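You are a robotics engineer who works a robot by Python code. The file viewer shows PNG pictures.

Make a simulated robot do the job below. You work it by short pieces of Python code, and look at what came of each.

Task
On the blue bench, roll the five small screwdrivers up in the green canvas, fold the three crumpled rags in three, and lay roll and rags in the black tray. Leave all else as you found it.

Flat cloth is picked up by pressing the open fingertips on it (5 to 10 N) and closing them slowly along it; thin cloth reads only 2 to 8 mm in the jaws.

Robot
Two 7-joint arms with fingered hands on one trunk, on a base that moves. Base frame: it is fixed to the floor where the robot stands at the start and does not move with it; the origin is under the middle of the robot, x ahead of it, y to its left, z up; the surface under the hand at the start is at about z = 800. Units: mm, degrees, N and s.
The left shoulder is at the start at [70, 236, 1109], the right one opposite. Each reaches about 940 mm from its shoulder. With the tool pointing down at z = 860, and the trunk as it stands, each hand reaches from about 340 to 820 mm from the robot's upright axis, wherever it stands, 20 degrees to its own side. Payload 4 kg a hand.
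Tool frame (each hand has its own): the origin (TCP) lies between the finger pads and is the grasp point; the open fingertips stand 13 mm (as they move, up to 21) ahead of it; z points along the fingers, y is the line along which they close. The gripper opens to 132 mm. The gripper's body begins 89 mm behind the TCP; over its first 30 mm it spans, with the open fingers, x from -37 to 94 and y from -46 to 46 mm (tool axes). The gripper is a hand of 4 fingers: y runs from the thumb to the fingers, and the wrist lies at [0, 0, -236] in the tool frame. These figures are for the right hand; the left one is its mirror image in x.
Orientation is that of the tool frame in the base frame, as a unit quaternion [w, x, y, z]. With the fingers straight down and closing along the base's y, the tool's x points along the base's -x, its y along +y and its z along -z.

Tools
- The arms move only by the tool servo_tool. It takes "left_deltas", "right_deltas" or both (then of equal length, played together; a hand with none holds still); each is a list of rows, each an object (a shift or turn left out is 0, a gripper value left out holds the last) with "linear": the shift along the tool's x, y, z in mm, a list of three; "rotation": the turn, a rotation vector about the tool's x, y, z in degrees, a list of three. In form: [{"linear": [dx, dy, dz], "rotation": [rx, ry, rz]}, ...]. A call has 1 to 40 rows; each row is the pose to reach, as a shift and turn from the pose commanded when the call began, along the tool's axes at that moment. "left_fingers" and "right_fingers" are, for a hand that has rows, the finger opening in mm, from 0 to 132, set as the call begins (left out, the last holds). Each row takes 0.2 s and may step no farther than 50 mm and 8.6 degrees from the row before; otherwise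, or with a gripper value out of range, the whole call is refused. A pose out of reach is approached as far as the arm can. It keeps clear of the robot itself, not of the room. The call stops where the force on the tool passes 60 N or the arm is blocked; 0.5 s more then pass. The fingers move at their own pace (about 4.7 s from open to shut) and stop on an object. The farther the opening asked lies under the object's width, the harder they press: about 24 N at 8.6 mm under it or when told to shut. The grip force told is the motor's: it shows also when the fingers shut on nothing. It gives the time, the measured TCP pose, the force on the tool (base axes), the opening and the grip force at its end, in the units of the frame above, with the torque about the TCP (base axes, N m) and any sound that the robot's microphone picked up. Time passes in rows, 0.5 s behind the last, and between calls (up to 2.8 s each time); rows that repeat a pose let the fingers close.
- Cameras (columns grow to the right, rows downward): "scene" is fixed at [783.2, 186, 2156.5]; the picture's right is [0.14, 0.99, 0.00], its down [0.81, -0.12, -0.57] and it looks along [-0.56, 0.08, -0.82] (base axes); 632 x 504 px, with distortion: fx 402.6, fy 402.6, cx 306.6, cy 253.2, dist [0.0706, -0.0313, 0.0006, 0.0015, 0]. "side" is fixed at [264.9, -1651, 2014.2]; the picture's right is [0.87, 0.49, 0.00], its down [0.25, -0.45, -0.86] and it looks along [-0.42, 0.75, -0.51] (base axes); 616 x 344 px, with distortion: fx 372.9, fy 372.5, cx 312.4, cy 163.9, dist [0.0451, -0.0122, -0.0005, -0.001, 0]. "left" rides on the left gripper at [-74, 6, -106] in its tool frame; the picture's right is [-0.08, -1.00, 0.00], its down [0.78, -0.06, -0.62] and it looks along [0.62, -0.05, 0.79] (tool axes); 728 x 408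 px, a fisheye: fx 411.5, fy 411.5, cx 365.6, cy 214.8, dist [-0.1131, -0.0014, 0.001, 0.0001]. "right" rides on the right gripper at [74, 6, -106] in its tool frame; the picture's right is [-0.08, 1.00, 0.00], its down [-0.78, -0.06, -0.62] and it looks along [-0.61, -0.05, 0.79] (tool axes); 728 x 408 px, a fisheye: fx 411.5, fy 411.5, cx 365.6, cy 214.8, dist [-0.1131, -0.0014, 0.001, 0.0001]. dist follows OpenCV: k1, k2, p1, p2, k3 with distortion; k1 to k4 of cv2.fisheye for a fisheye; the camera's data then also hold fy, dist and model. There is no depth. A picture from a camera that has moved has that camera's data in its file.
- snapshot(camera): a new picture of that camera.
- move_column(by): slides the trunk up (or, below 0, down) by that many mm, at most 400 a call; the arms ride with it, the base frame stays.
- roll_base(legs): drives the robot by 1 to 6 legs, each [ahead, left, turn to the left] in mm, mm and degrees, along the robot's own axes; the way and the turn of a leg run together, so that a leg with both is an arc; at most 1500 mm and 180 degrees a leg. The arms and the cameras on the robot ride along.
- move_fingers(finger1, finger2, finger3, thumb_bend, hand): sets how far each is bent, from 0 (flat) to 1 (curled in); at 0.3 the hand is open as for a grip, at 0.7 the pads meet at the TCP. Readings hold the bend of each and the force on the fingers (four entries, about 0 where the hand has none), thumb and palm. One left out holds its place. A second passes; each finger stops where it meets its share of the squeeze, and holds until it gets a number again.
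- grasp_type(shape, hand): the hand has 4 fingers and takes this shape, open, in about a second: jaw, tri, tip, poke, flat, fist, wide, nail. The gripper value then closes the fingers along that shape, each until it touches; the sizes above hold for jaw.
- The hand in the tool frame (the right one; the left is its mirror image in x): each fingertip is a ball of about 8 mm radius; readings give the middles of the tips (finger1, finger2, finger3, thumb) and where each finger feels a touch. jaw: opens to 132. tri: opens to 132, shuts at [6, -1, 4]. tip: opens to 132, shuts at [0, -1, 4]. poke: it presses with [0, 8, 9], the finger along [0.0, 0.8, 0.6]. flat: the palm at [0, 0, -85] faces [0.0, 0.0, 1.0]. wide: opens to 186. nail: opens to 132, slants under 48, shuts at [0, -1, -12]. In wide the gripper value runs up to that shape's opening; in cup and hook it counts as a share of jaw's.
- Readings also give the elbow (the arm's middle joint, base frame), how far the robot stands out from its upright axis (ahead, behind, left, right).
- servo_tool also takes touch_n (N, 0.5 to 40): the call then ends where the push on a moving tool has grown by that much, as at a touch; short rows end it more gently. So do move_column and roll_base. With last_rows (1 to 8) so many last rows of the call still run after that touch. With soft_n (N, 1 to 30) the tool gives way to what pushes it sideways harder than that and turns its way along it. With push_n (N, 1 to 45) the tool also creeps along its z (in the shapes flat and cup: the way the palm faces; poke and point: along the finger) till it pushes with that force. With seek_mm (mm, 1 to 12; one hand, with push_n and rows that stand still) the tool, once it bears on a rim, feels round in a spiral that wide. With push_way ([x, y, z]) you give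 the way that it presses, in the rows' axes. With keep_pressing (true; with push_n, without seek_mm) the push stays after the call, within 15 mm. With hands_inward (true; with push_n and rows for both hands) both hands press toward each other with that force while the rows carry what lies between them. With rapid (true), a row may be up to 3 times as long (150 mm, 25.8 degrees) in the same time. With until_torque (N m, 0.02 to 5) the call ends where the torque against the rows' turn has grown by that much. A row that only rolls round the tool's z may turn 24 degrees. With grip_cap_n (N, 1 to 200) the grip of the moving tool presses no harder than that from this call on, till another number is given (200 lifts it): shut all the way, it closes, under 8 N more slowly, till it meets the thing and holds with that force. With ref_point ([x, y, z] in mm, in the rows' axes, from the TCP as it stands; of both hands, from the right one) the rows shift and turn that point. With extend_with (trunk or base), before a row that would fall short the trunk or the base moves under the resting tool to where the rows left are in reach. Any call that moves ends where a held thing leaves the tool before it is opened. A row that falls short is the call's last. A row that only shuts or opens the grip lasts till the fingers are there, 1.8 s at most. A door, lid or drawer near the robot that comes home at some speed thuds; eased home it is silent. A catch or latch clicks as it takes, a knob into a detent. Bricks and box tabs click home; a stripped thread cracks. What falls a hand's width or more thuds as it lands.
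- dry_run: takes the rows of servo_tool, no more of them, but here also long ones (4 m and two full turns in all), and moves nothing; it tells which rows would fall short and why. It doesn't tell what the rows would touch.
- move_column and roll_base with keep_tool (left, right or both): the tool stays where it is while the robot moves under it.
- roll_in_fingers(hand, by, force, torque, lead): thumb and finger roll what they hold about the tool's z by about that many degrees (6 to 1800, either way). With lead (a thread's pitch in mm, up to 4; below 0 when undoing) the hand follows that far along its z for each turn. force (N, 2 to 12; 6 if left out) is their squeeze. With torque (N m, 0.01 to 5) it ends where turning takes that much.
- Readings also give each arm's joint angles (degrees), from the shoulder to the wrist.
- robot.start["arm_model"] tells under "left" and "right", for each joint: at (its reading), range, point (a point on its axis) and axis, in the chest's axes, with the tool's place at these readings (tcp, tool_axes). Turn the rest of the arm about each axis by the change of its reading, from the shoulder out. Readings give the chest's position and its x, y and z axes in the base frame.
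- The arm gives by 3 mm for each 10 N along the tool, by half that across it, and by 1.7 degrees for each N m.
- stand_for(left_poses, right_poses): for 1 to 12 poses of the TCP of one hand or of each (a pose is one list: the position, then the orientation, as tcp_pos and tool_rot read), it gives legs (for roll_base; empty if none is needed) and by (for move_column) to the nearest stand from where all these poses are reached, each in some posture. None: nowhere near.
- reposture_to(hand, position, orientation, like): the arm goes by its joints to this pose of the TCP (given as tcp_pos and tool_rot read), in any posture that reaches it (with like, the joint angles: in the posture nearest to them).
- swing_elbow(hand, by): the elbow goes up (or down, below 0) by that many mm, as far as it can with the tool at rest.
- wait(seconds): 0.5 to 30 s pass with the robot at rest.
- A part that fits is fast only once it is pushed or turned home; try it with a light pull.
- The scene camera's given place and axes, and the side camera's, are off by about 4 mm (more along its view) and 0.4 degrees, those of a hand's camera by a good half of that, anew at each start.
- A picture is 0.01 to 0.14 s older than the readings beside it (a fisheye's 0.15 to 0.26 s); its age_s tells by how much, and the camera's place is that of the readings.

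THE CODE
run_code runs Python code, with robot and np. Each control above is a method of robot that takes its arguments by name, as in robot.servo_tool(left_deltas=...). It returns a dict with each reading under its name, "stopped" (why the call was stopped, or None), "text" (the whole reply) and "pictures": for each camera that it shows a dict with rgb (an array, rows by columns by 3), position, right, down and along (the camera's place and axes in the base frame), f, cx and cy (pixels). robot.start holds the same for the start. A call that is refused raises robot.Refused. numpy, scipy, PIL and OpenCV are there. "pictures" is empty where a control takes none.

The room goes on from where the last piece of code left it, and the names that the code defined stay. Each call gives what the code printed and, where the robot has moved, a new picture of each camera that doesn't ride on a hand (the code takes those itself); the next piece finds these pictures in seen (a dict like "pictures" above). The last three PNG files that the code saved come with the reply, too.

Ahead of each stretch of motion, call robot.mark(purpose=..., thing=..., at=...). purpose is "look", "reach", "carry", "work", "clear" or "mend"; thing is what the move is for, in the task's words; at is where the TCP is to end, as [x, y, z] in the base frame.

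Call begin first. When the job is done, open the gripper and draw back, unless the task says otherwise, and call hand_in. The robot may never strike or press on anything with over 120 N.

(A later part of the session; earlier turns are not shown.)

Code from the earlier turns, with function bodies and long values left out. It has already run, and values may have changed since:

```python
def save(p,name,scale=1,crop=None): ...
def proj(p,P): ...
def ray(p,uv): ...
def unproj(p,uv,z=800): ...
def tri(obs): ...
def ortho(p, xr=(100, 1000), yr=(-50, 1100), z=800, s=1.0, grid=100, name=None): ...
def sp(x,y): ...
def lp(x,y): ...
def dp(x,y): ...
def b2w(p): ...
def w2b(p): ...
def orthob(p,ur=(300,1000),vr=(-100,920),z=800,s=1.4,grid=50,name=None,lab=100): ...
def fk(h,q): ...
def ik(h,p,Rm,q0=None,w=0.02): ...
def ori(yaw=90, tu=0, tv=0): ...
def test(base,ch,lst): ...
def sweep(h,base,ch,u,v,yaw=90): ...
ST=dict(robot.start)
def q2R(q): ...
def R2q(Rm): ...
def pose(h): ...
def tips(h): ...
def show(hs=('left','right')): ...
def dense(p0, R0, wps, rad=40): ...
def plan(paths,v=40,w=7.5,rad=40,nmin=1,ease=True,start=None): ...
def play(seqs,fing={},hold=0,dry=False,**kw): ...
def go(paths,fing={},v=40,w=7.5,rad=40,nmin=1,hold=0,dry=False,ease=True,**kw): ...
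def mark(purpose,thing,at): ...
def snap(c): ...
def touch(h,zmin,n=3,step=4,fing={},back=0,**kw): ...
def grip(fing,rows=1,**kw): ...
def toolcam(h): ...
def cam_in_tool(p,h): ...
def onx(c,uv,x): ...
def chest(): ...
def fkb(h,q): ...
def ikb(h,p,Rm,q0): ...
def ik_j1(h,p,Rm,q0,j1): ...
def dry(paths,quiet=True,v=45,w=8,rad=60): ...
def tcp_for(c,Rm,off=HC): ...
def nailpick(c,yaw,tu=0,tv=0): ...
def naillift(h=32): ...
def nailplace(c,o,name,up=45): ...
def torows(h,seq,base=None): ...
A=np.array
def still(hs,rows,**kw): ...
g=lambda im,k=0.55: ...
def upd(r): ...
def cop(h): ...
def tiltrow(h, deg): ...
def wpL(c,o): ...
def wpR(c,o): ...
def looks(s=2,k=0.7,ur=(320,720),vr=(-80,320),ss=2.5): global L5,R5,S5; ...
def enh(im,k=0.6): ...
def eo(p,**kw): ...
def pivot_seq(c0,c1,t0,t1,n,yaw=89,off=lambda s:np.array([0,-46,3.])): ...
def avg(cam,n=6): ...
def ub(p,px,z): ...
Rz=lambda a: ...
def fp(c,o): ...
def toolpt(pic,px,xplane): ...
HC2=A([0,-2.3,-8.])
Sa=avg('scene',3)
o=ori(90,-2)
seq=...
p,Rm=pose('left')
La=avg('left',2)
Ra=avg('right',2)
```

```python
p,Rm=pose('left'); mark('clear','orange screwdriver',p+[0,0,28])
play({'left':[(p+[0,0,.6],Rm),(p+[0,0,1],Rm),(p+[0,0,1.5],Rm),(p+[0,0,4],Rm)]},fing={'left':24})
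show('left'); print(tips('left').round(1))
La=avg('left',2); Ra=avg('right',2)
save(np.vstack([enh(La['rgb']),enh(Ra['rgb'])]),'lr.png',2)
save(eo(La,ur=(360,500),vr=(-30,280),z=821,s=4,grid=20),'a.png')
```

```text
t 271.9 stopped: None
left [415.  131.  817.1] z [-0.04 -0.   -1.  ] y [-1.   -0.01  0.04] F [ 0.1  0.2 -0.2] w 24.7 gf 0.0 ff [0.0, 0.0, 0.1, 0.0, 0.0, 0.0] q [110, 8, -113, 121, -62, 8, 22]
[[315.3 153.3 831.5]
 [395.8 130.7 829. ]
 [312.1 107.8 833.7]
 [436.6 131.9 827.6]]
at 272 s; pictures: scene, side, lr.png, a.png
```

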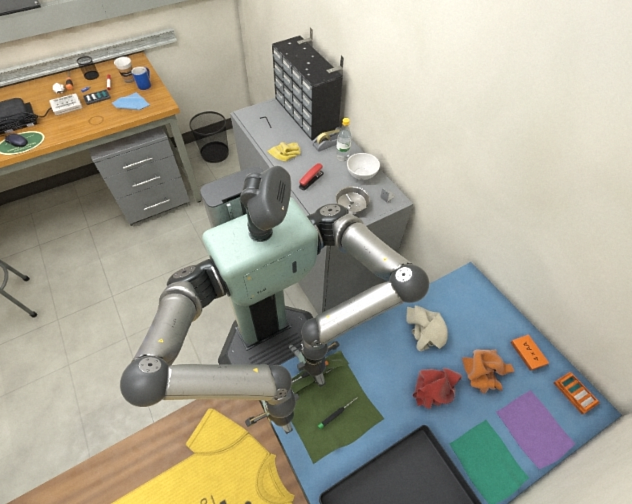

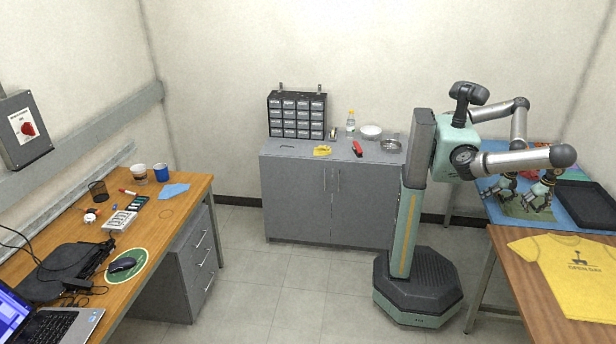

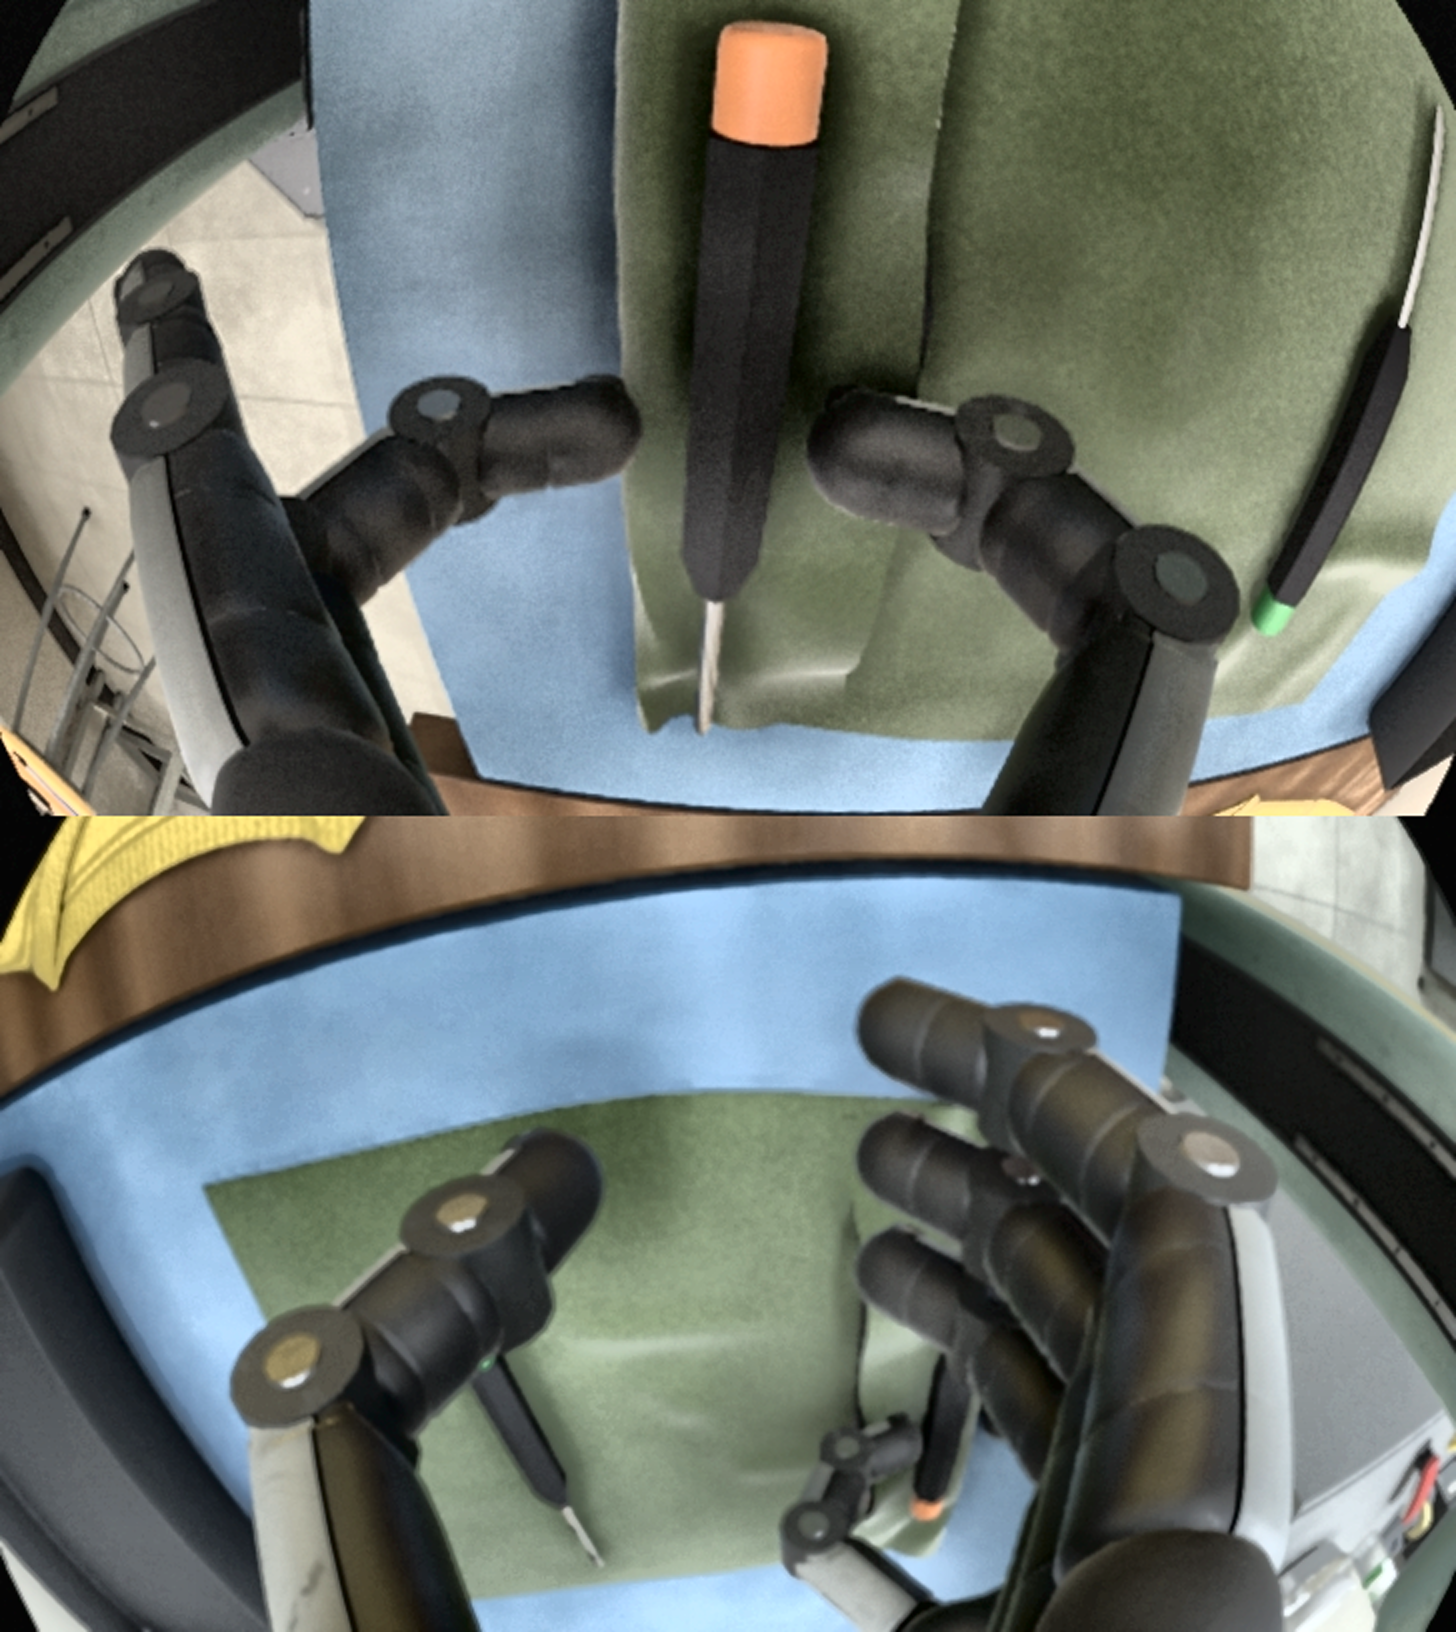

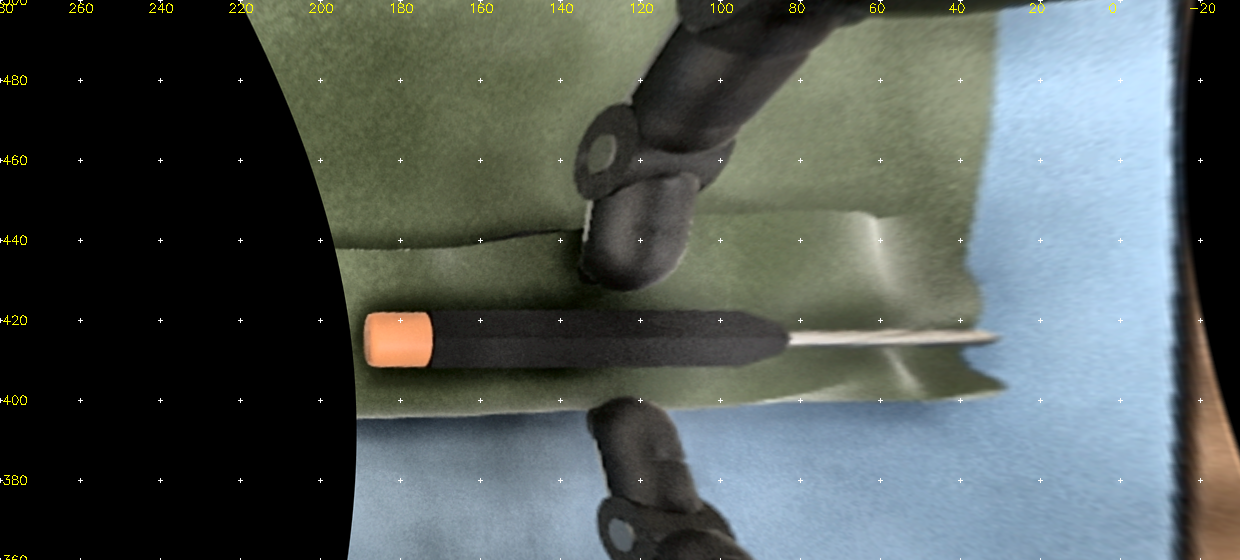

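```python
p,Rm=pose('left'); o=ori(96,0)
mark('reach','green screwdriver',(562,118,798))
go({'left':[(p+[0,0,20],Rm),(A([530,120,840.]),o),(A([561,118,836.]),o),(A([562,118,818.]),o)]},v=22,rad=14)
show('left'); print(tips('left').round(1))
La=avg('left',2); Sa=avg('scene',2)
save(enh(La['rgb']),'lr.png',2)
save(np.hstack([eo(La,ur=(380,620),vr=(0,260),z=808,s=3,grid=20),eo(Sa,ur=(380,620),vr=(0,260),z=812,s=3,grid=20)]),'a.png')
```

```text
t 274.4 stopped: None
left [561.7 117.  817.8] z [ 0.  0. -1.] y [-1.  -0.1 -0. ] F [-0.   0.4 -0.4] w 24.3 gf 0.0 ff [0.0, 0.0, 0.1, 0.1, 0.1, 0.0] q [109, 4, -119, 94, -62, 17, 5]
[[459.9 129.9 828.2]
 [542.2 114.8 828.9]
 [460.9  84.3 830.1]
 [582.7 119.8 829.1]]
at 274 s; pictures: scene, side, lr.png, a.png
```

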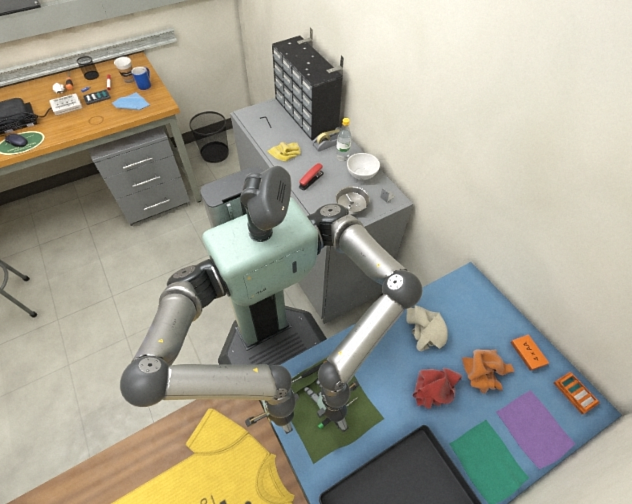

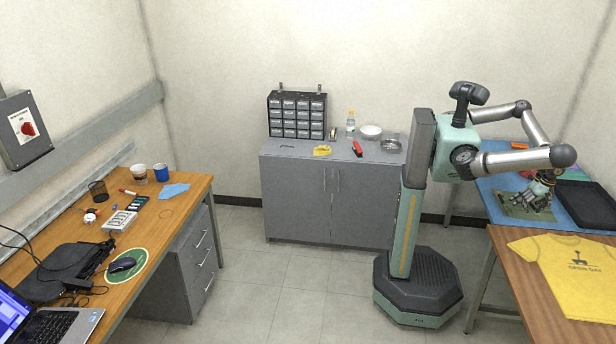

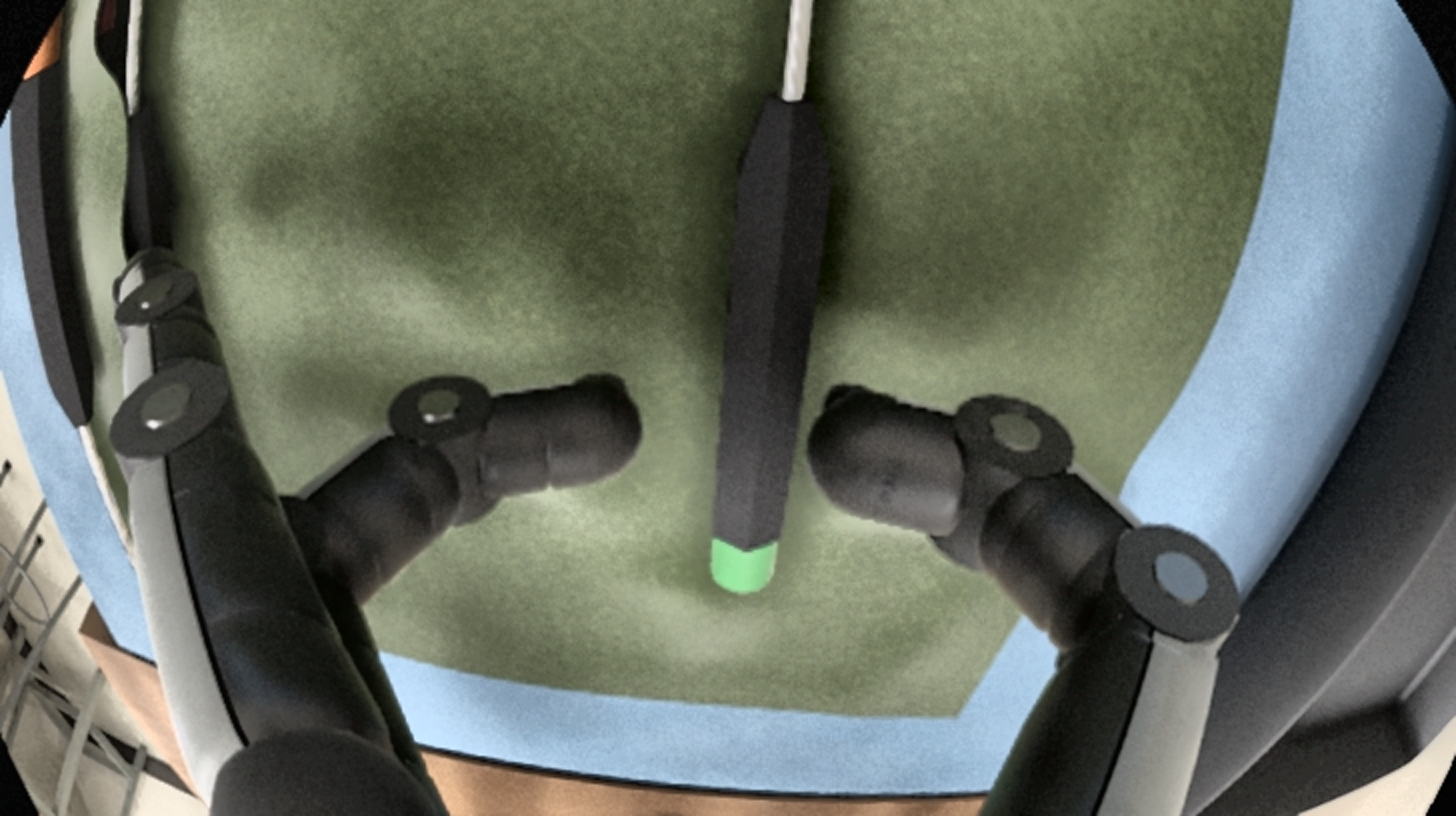

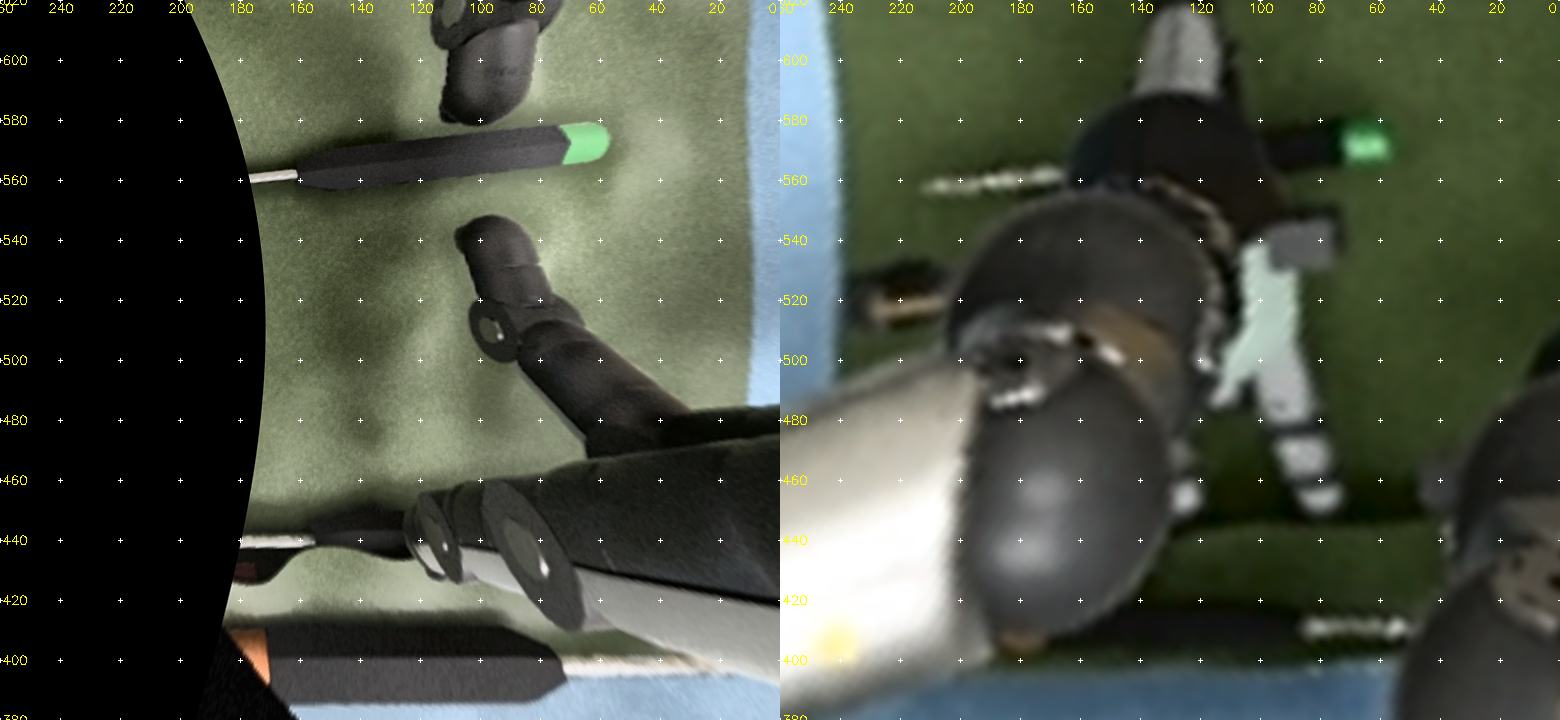

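```python
o=ori(96,-1)
go({'left':[(A([565.8,117,811.]),o),(A([565.8,117,802.]),o)]},v=7,rad=2)
touch('left',790,n=2.5,step=2); show('left'); print(tips('left').round(1))
grip({'left':0},rows=5,grip_cap_n=5,push_n=3); show('left'); print(tips('left').round(1),ST['left_touch'])
mark('carry','green screwdriver',(430,113,822))
naillift(22)
La=avg('left',2)
save(enh(La['rgb']),'lr.png',2)
```

```text
STOP: stopped in row 4 (left hand): the force on the tool changed by as much as was asked; the commanded pose now lies on the row's line, as far along as the tool got
t 276.9 stopped: stopped in row 4 (left hand): the force on the tool changed by as much as was asked; the commanded pose now lies on the row's line, as far along as the tool got
left [566.4 116.8 797.4] z [-0.02  0.   -1.  ] y [-0.99 -0.11  0.02] F [-0.2 -0.   0.3] w 25.1 gf 0.0 ff [0.0, 0.0, 0.0, 0.0, 0.0, 0.0] q [106, 3, -120, 91, -61, 17, 4]
[[464.7 129.1 809.6]
 [547.1 114.5 808.8]
 [465.9  83.5 811.5]
 [588.3 118.9 810.2]]
t 279.1 stopped: None
left [564.7 116.8 798.7] z [-0.03 -0.   -1.  ] y [-0.99 -0.1   0.03] F [-3.3 -0.2  3.8] w 10.6 gf 5.2 ff [0.0, 4.2, 0.3, 0.0, 4.1, 0.1] q [106, 3, -120, 90, -61, 18, 3]
[[466.9 130.  807.8]
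 [553.2 115.5 810. ]
 [470.9  83.8 807.7]
 [582.  118.1 810.9]] [None, [-0.3, 5.6, -9.4], None, [-1.0, -9.7, -8.9]]
t 280.2 stopped: None
left [565.4 117.7 819.7] z [-0.02  0.   -1.  ] y [-0.99 -0.11  0.02] F [ 0.  -0.2 -0.7] w 10.6 gf 5.1 ff [0.0, 4.2, 0.0, 0.0, 4.0, 0.1] q [109, 4, -118, 92, -62, 18, 4]
[[-23.1, 92.2, -2.7], [0.1, 11.9, -10.9], [22.6, 92.3, -3.0], [0.5, -17.0, -12.7]] [None, [0.2, 6.4, -10.2], None, [0.0, -10.0, -9.2]]
at 280 s; pictures: scene, side, lr.png
```

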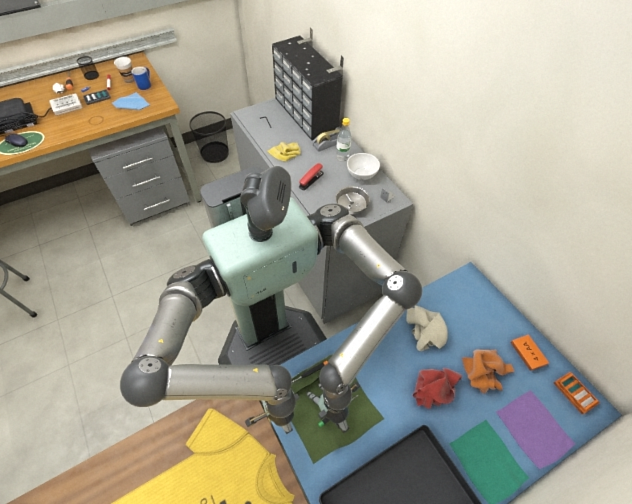

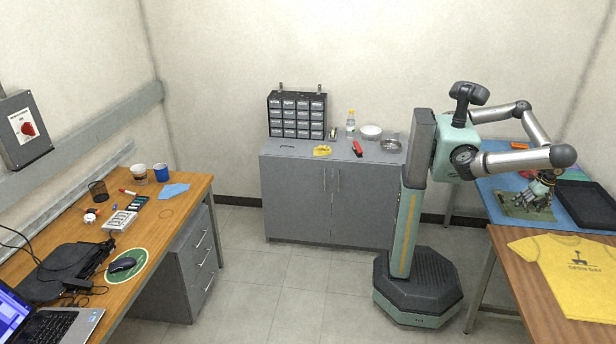

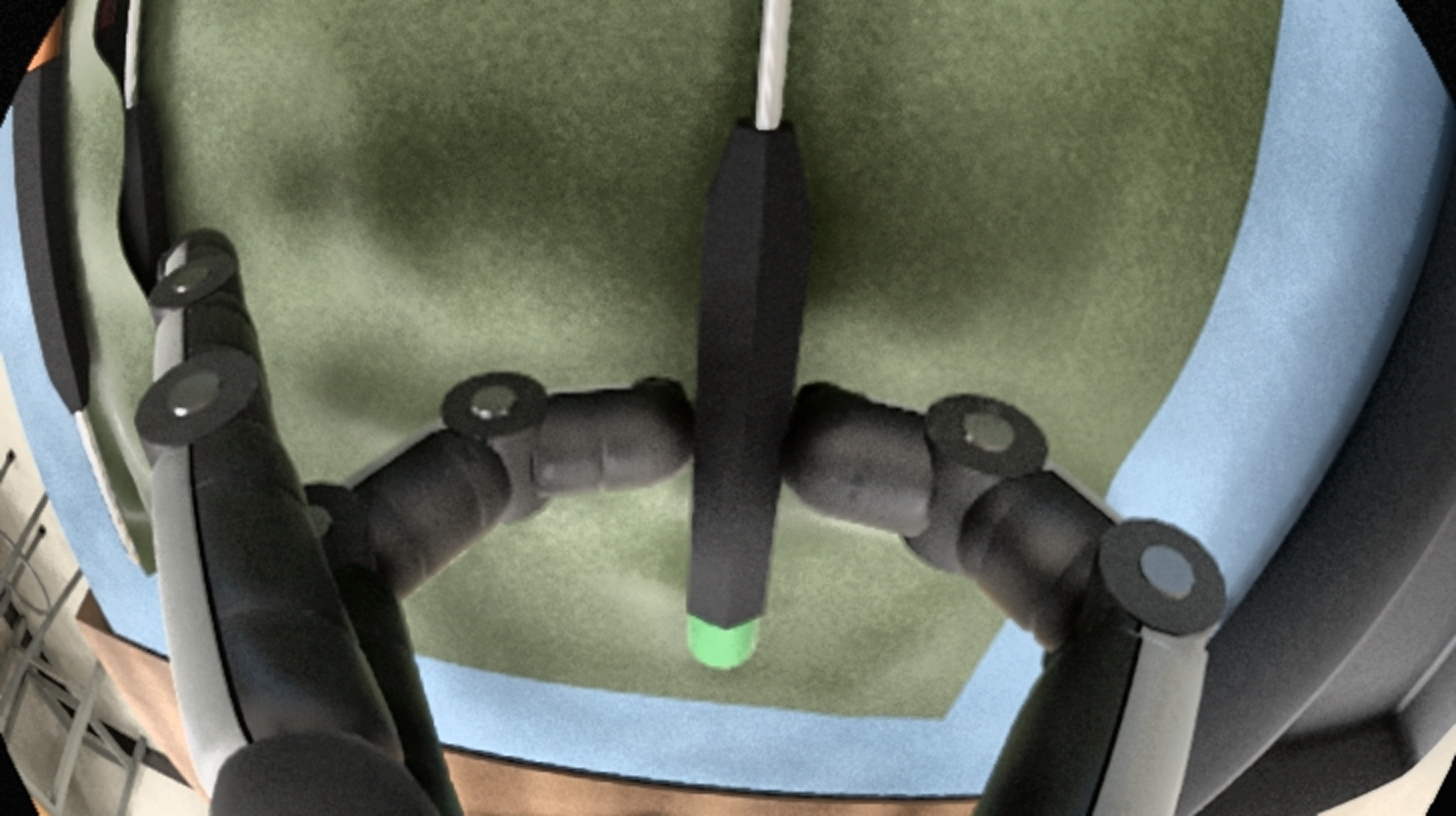

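```python
HC2=A([0,-2,-8.5]); o=ori(90,-25)
wp=[(tcp_for((545,116,848),ori(94,-8),HC2),ori(94,-8)),(tcp_for((455,113,850),o,HC2),o),(tcp_for((432,113,846),o,HC2),o),(tcp_for((431,113,835),o,HC2),o)]
go({'left':wp},v=18,w=5,rad=12)
show('left'); print(tips('left').round(1),ST['left_touch'])
La=avg('left',2); Ra=avg('right',2)
save(np.vstack([enh(La['rgb']),enh(Ra['rgb'])]),'lr.png',2)
save(np.hstack([eo(La,ur=(380,500),vr=(0,240),z=821,s=3.3,grid=20),eo(La,ur=(380,500),vr=(0,240),z=835,s=3.3,grid=20)]),'a.png')
```

```text
t 282.8 stopped: None
left [426.4 112.6 827.9] z [-0.43  0.   -0.9 ] y [-0.9  -0.    0.43] F [-0.4 -0.2 -0.3] w 10.6 gf 5.2 ff [0.0, 4.2, 0.0, 0.1, 4.0, 0.0] q [104, 6, -113, 99, -65, 36, 3]
[[344.1 135.4 869.8]
 [420.3 112.5 842.8]
 [344.3  89.7 870. ]
 [447.2 112.2 832.1]] [None, [0.5, 6.3, -10.1], None, [0.6, -10.5, -9.4]]
at 283 s; pictures: scene, side, lr.png, a.png
```

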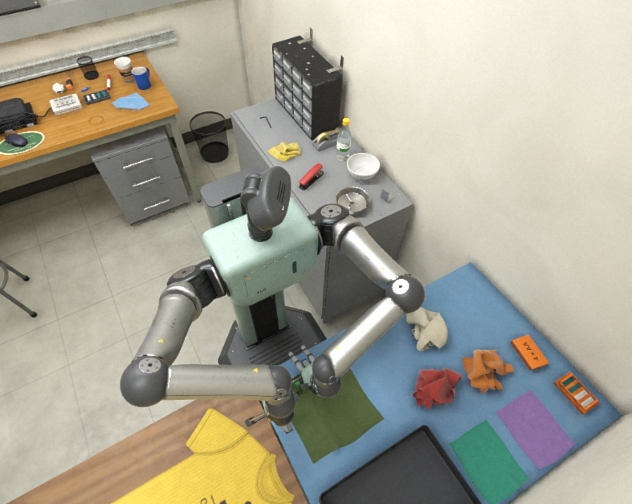

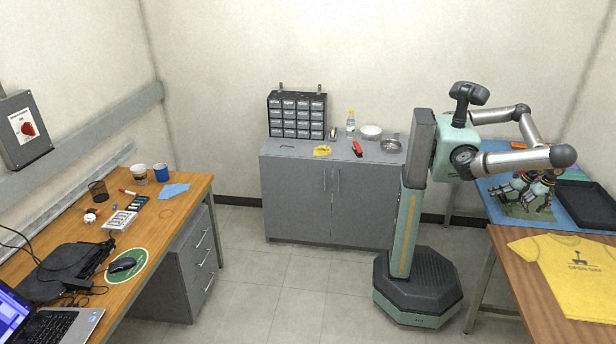

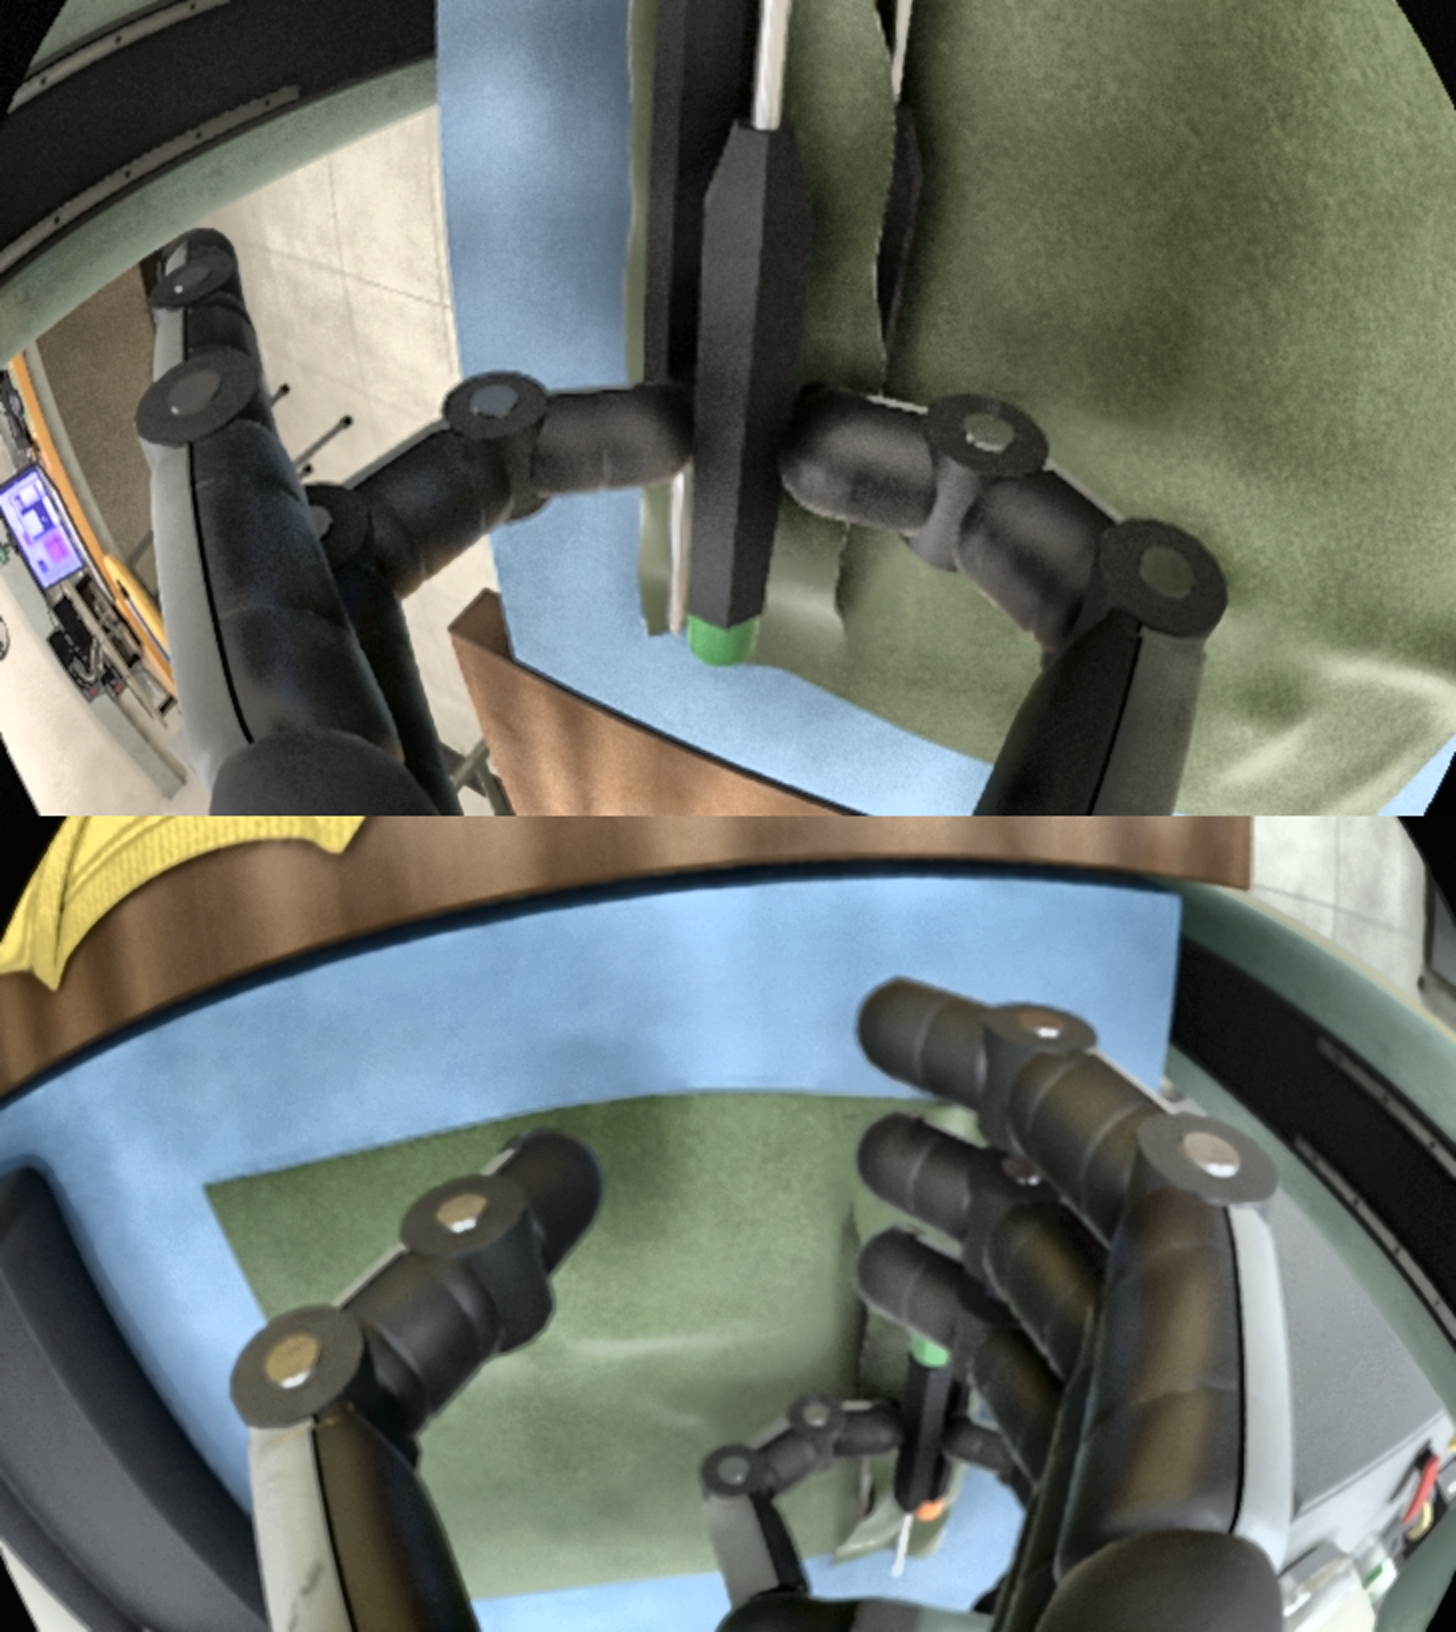

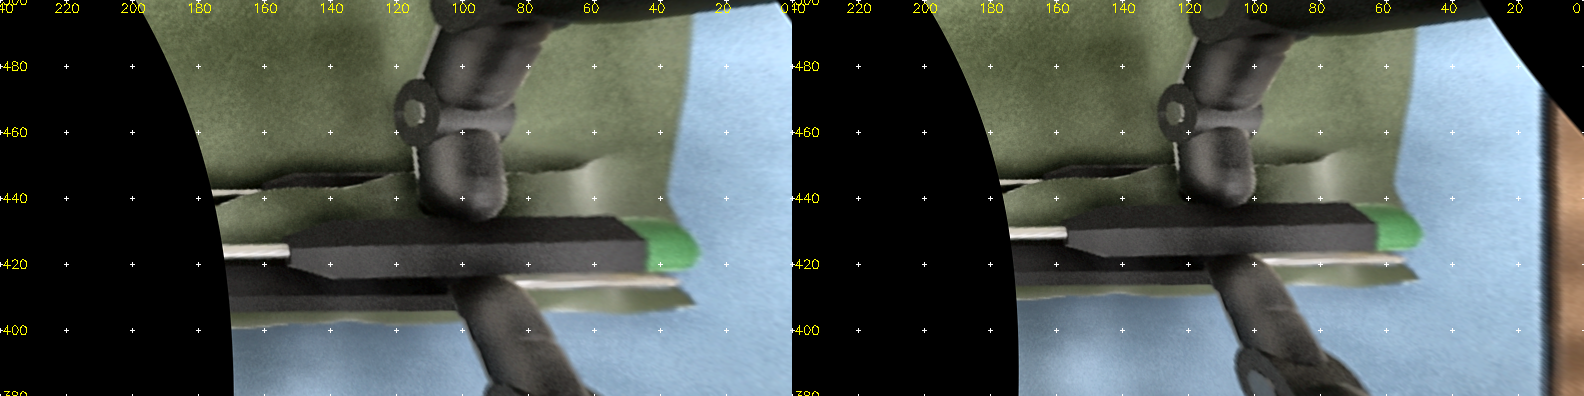

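```python
p,Rm=pose('left')
play({'left':[(p+[-0.2*(i+1),0,-1.5*(i+1)],Rm) for i in range(5)]},touch_n=1.5)
show('left'); print(tips('left').round(1),ST['left_touch'])
p,Rm=pose('left'); mark('clear','green screwdriver',p+[0,0,35])
play({'left':[(p,Rm),(p+[0,0,.7],Rm),(p+[0,0,1.2],Rm),(p+[0,0,1.5],Rm)]},fing={'left':21})
show('left'); print(tips('left').round(1),ST['left_touch'])
La=avg('left',2); Ra=avg('right',2)
save(np.vstack([enh(La['rgb']),enh(Ra['rgb'])]),'lr.png',2)
save(eo(La,ur=(380,500),vr=(0,240),z=821,s=4,grid=20),'a.png')
```

```text
t 284.1 stopped: None
left [425.1 113.  821.1] z [-0.43  0.   -0.9 ] y [-0.9  -0.    0.43] F [-0.2  0.5 -0.3] w 10.6 gf 5.2 ff [0.0, 4.6, 0.1, 0.1, 4.0, 0.1] q [104, 6, -114, 99, -65, 35, 3]
[[342.9 135.8 863. ]
 [419.  112.8 836. ]
 [343.   90.1 863.2]
 [445.9 112.5 825.3]] [None, [-0.2, 6.0, -9.6], None, [-0.3, -9.6, -8.2]]
t 286.1 stopped: None
left [425.3 112.7 822.5] z [-0.43  0.   -0.9 ] y [-0.9  -0.    0.43] F [ 0.1  0.1 -0.4] w 20.9 gf 0.1 ff [0.0, 0.1, 0.0, 0.0, 0.0, 0.0] q [104, 6, -114, 99, -65, 35, 3]
Traceback (most recent call last):
  File "code115", line 6, in <module>
    show('left'); print(tips('left').round(1),ST['left_touch'])
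                                              ~~^^^^^^^^^^^^^^
KeyError: 'left_touch'
at 286 s; pictures: scene, side
```

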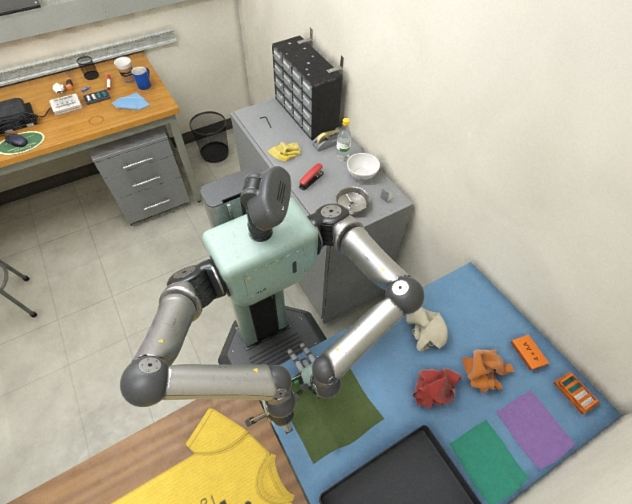

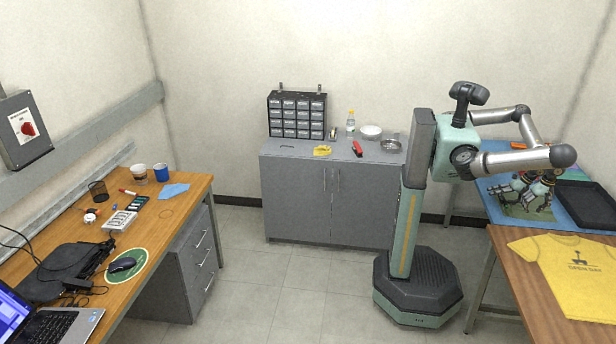

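```python
print(tips('left').round(1))
La=avg('left',2); Ra=avg('right',2)
save(np.vstack([enh(La['rgb']),enh(Ra['rgb'])]),'lr.png',2)
save(eo(La,ur=(380,500),vr=(0,240),z=821,s=4,grid=20),'a.png')
```

```text
[[338.2 134.6 875.8]
 [413.7 112.5 841.1]
 [338.7  89.2 876.9]
 [448.9 112.3 824.3]]
at 286 s; pictures: lr.png, a.png
```

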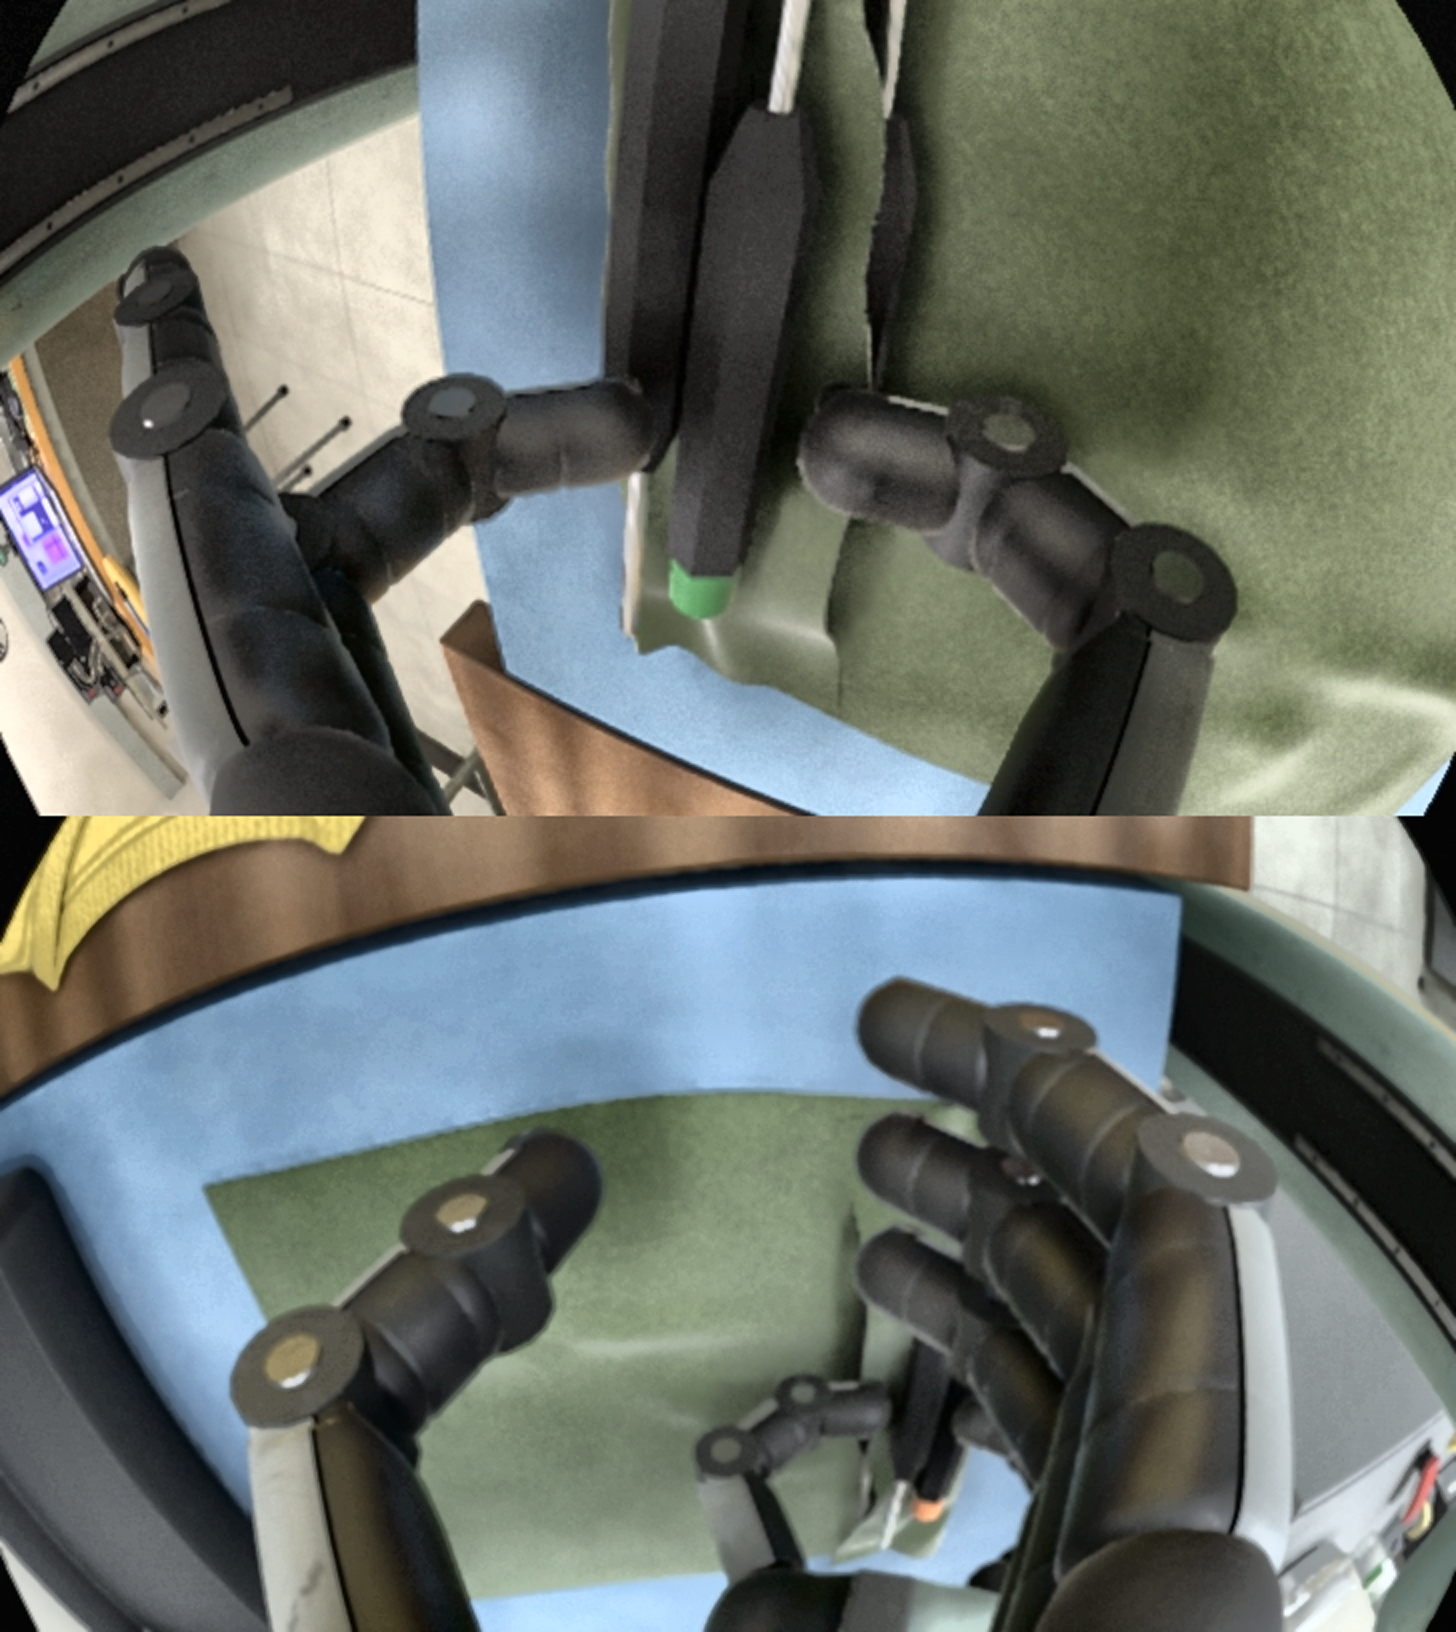

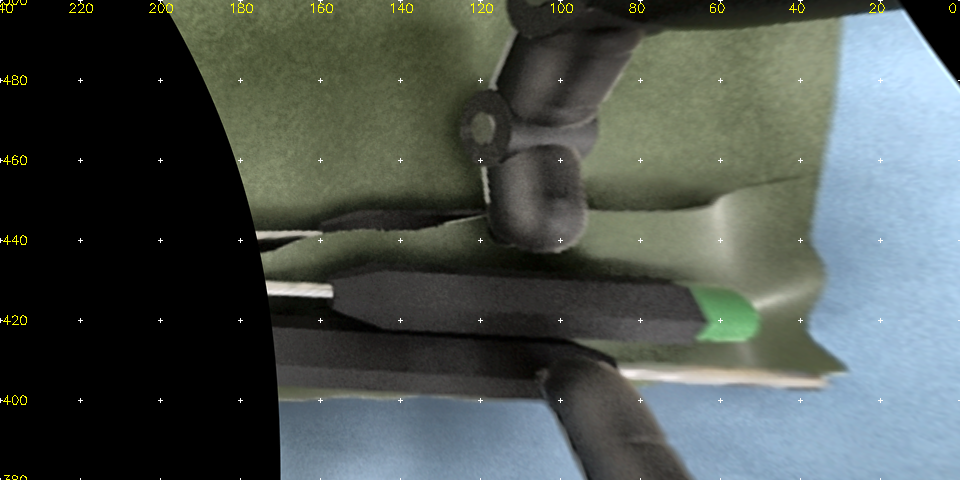

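```python
o=ori(90,-3)
mark('work','screwdrivers',(423,120,812))
p,Rm=pose('left')
go({'left':[(A([423,116,824.]),ori(90,-14)),(A([422,119,821.]),o),(A([422.5,119,813.5]),o)]},fing={'left':43},v=5,w=5,rad=3)
show('left'); print(tips('left').round(1))
p,Rm=pose('left')
play({'left':[(p+[.5,0,0],Rm)]*4},fing={'left':31})
show('left'); print(tips('left').round(1))
La=avg('left',2); Ra=avg('right',2)
save(np.vstack([enh(La['rgb']),enh(Ra['rgb'])]),'lr.png',2)
save(eo(La,ur=(380,500),vr=(0,240),z=821,s=4,grid=20),'a.png')
```

```text
t 288.0 stopped: None
left [421.8 119.1 813.7] z [-0.05 -0.   -1.  ] y [-1.    0.    0.05] F [ 0.1  0.4 -0.1] w 41.4 gf 0.1 ff [0.1, 0.0, 0.1, 0.0, 0.0, 0.1] q [107, 7, -111, 118, -64, 9, 19]
[[320.  142.4 831.7]
 [393.6 118.4 826.8]
 [320.9  96.1 831.2]
 [453.2 118.4 824.6]]
t 289.9 stopped: None
left [421.9 119.2 812.9] z [-0.05 -0.   -1.  ] y [-1.    0.    0.05] F [-0.3  0.4  0.3] w 31.5 gf 0.0 ff [0.1, 0.1, 0.0, 0.0, 0.1, 0.1] q [107, 7, -111, 118, -64, 9, 19]
[[321.3 142.2 829.6]
 [399.2 119.1 825.3]
 [320.9  96.2 830.4]
 [447.6 119.1 823.9]]
at 290 s; pictures: scene, side, lr.png, a.png
```

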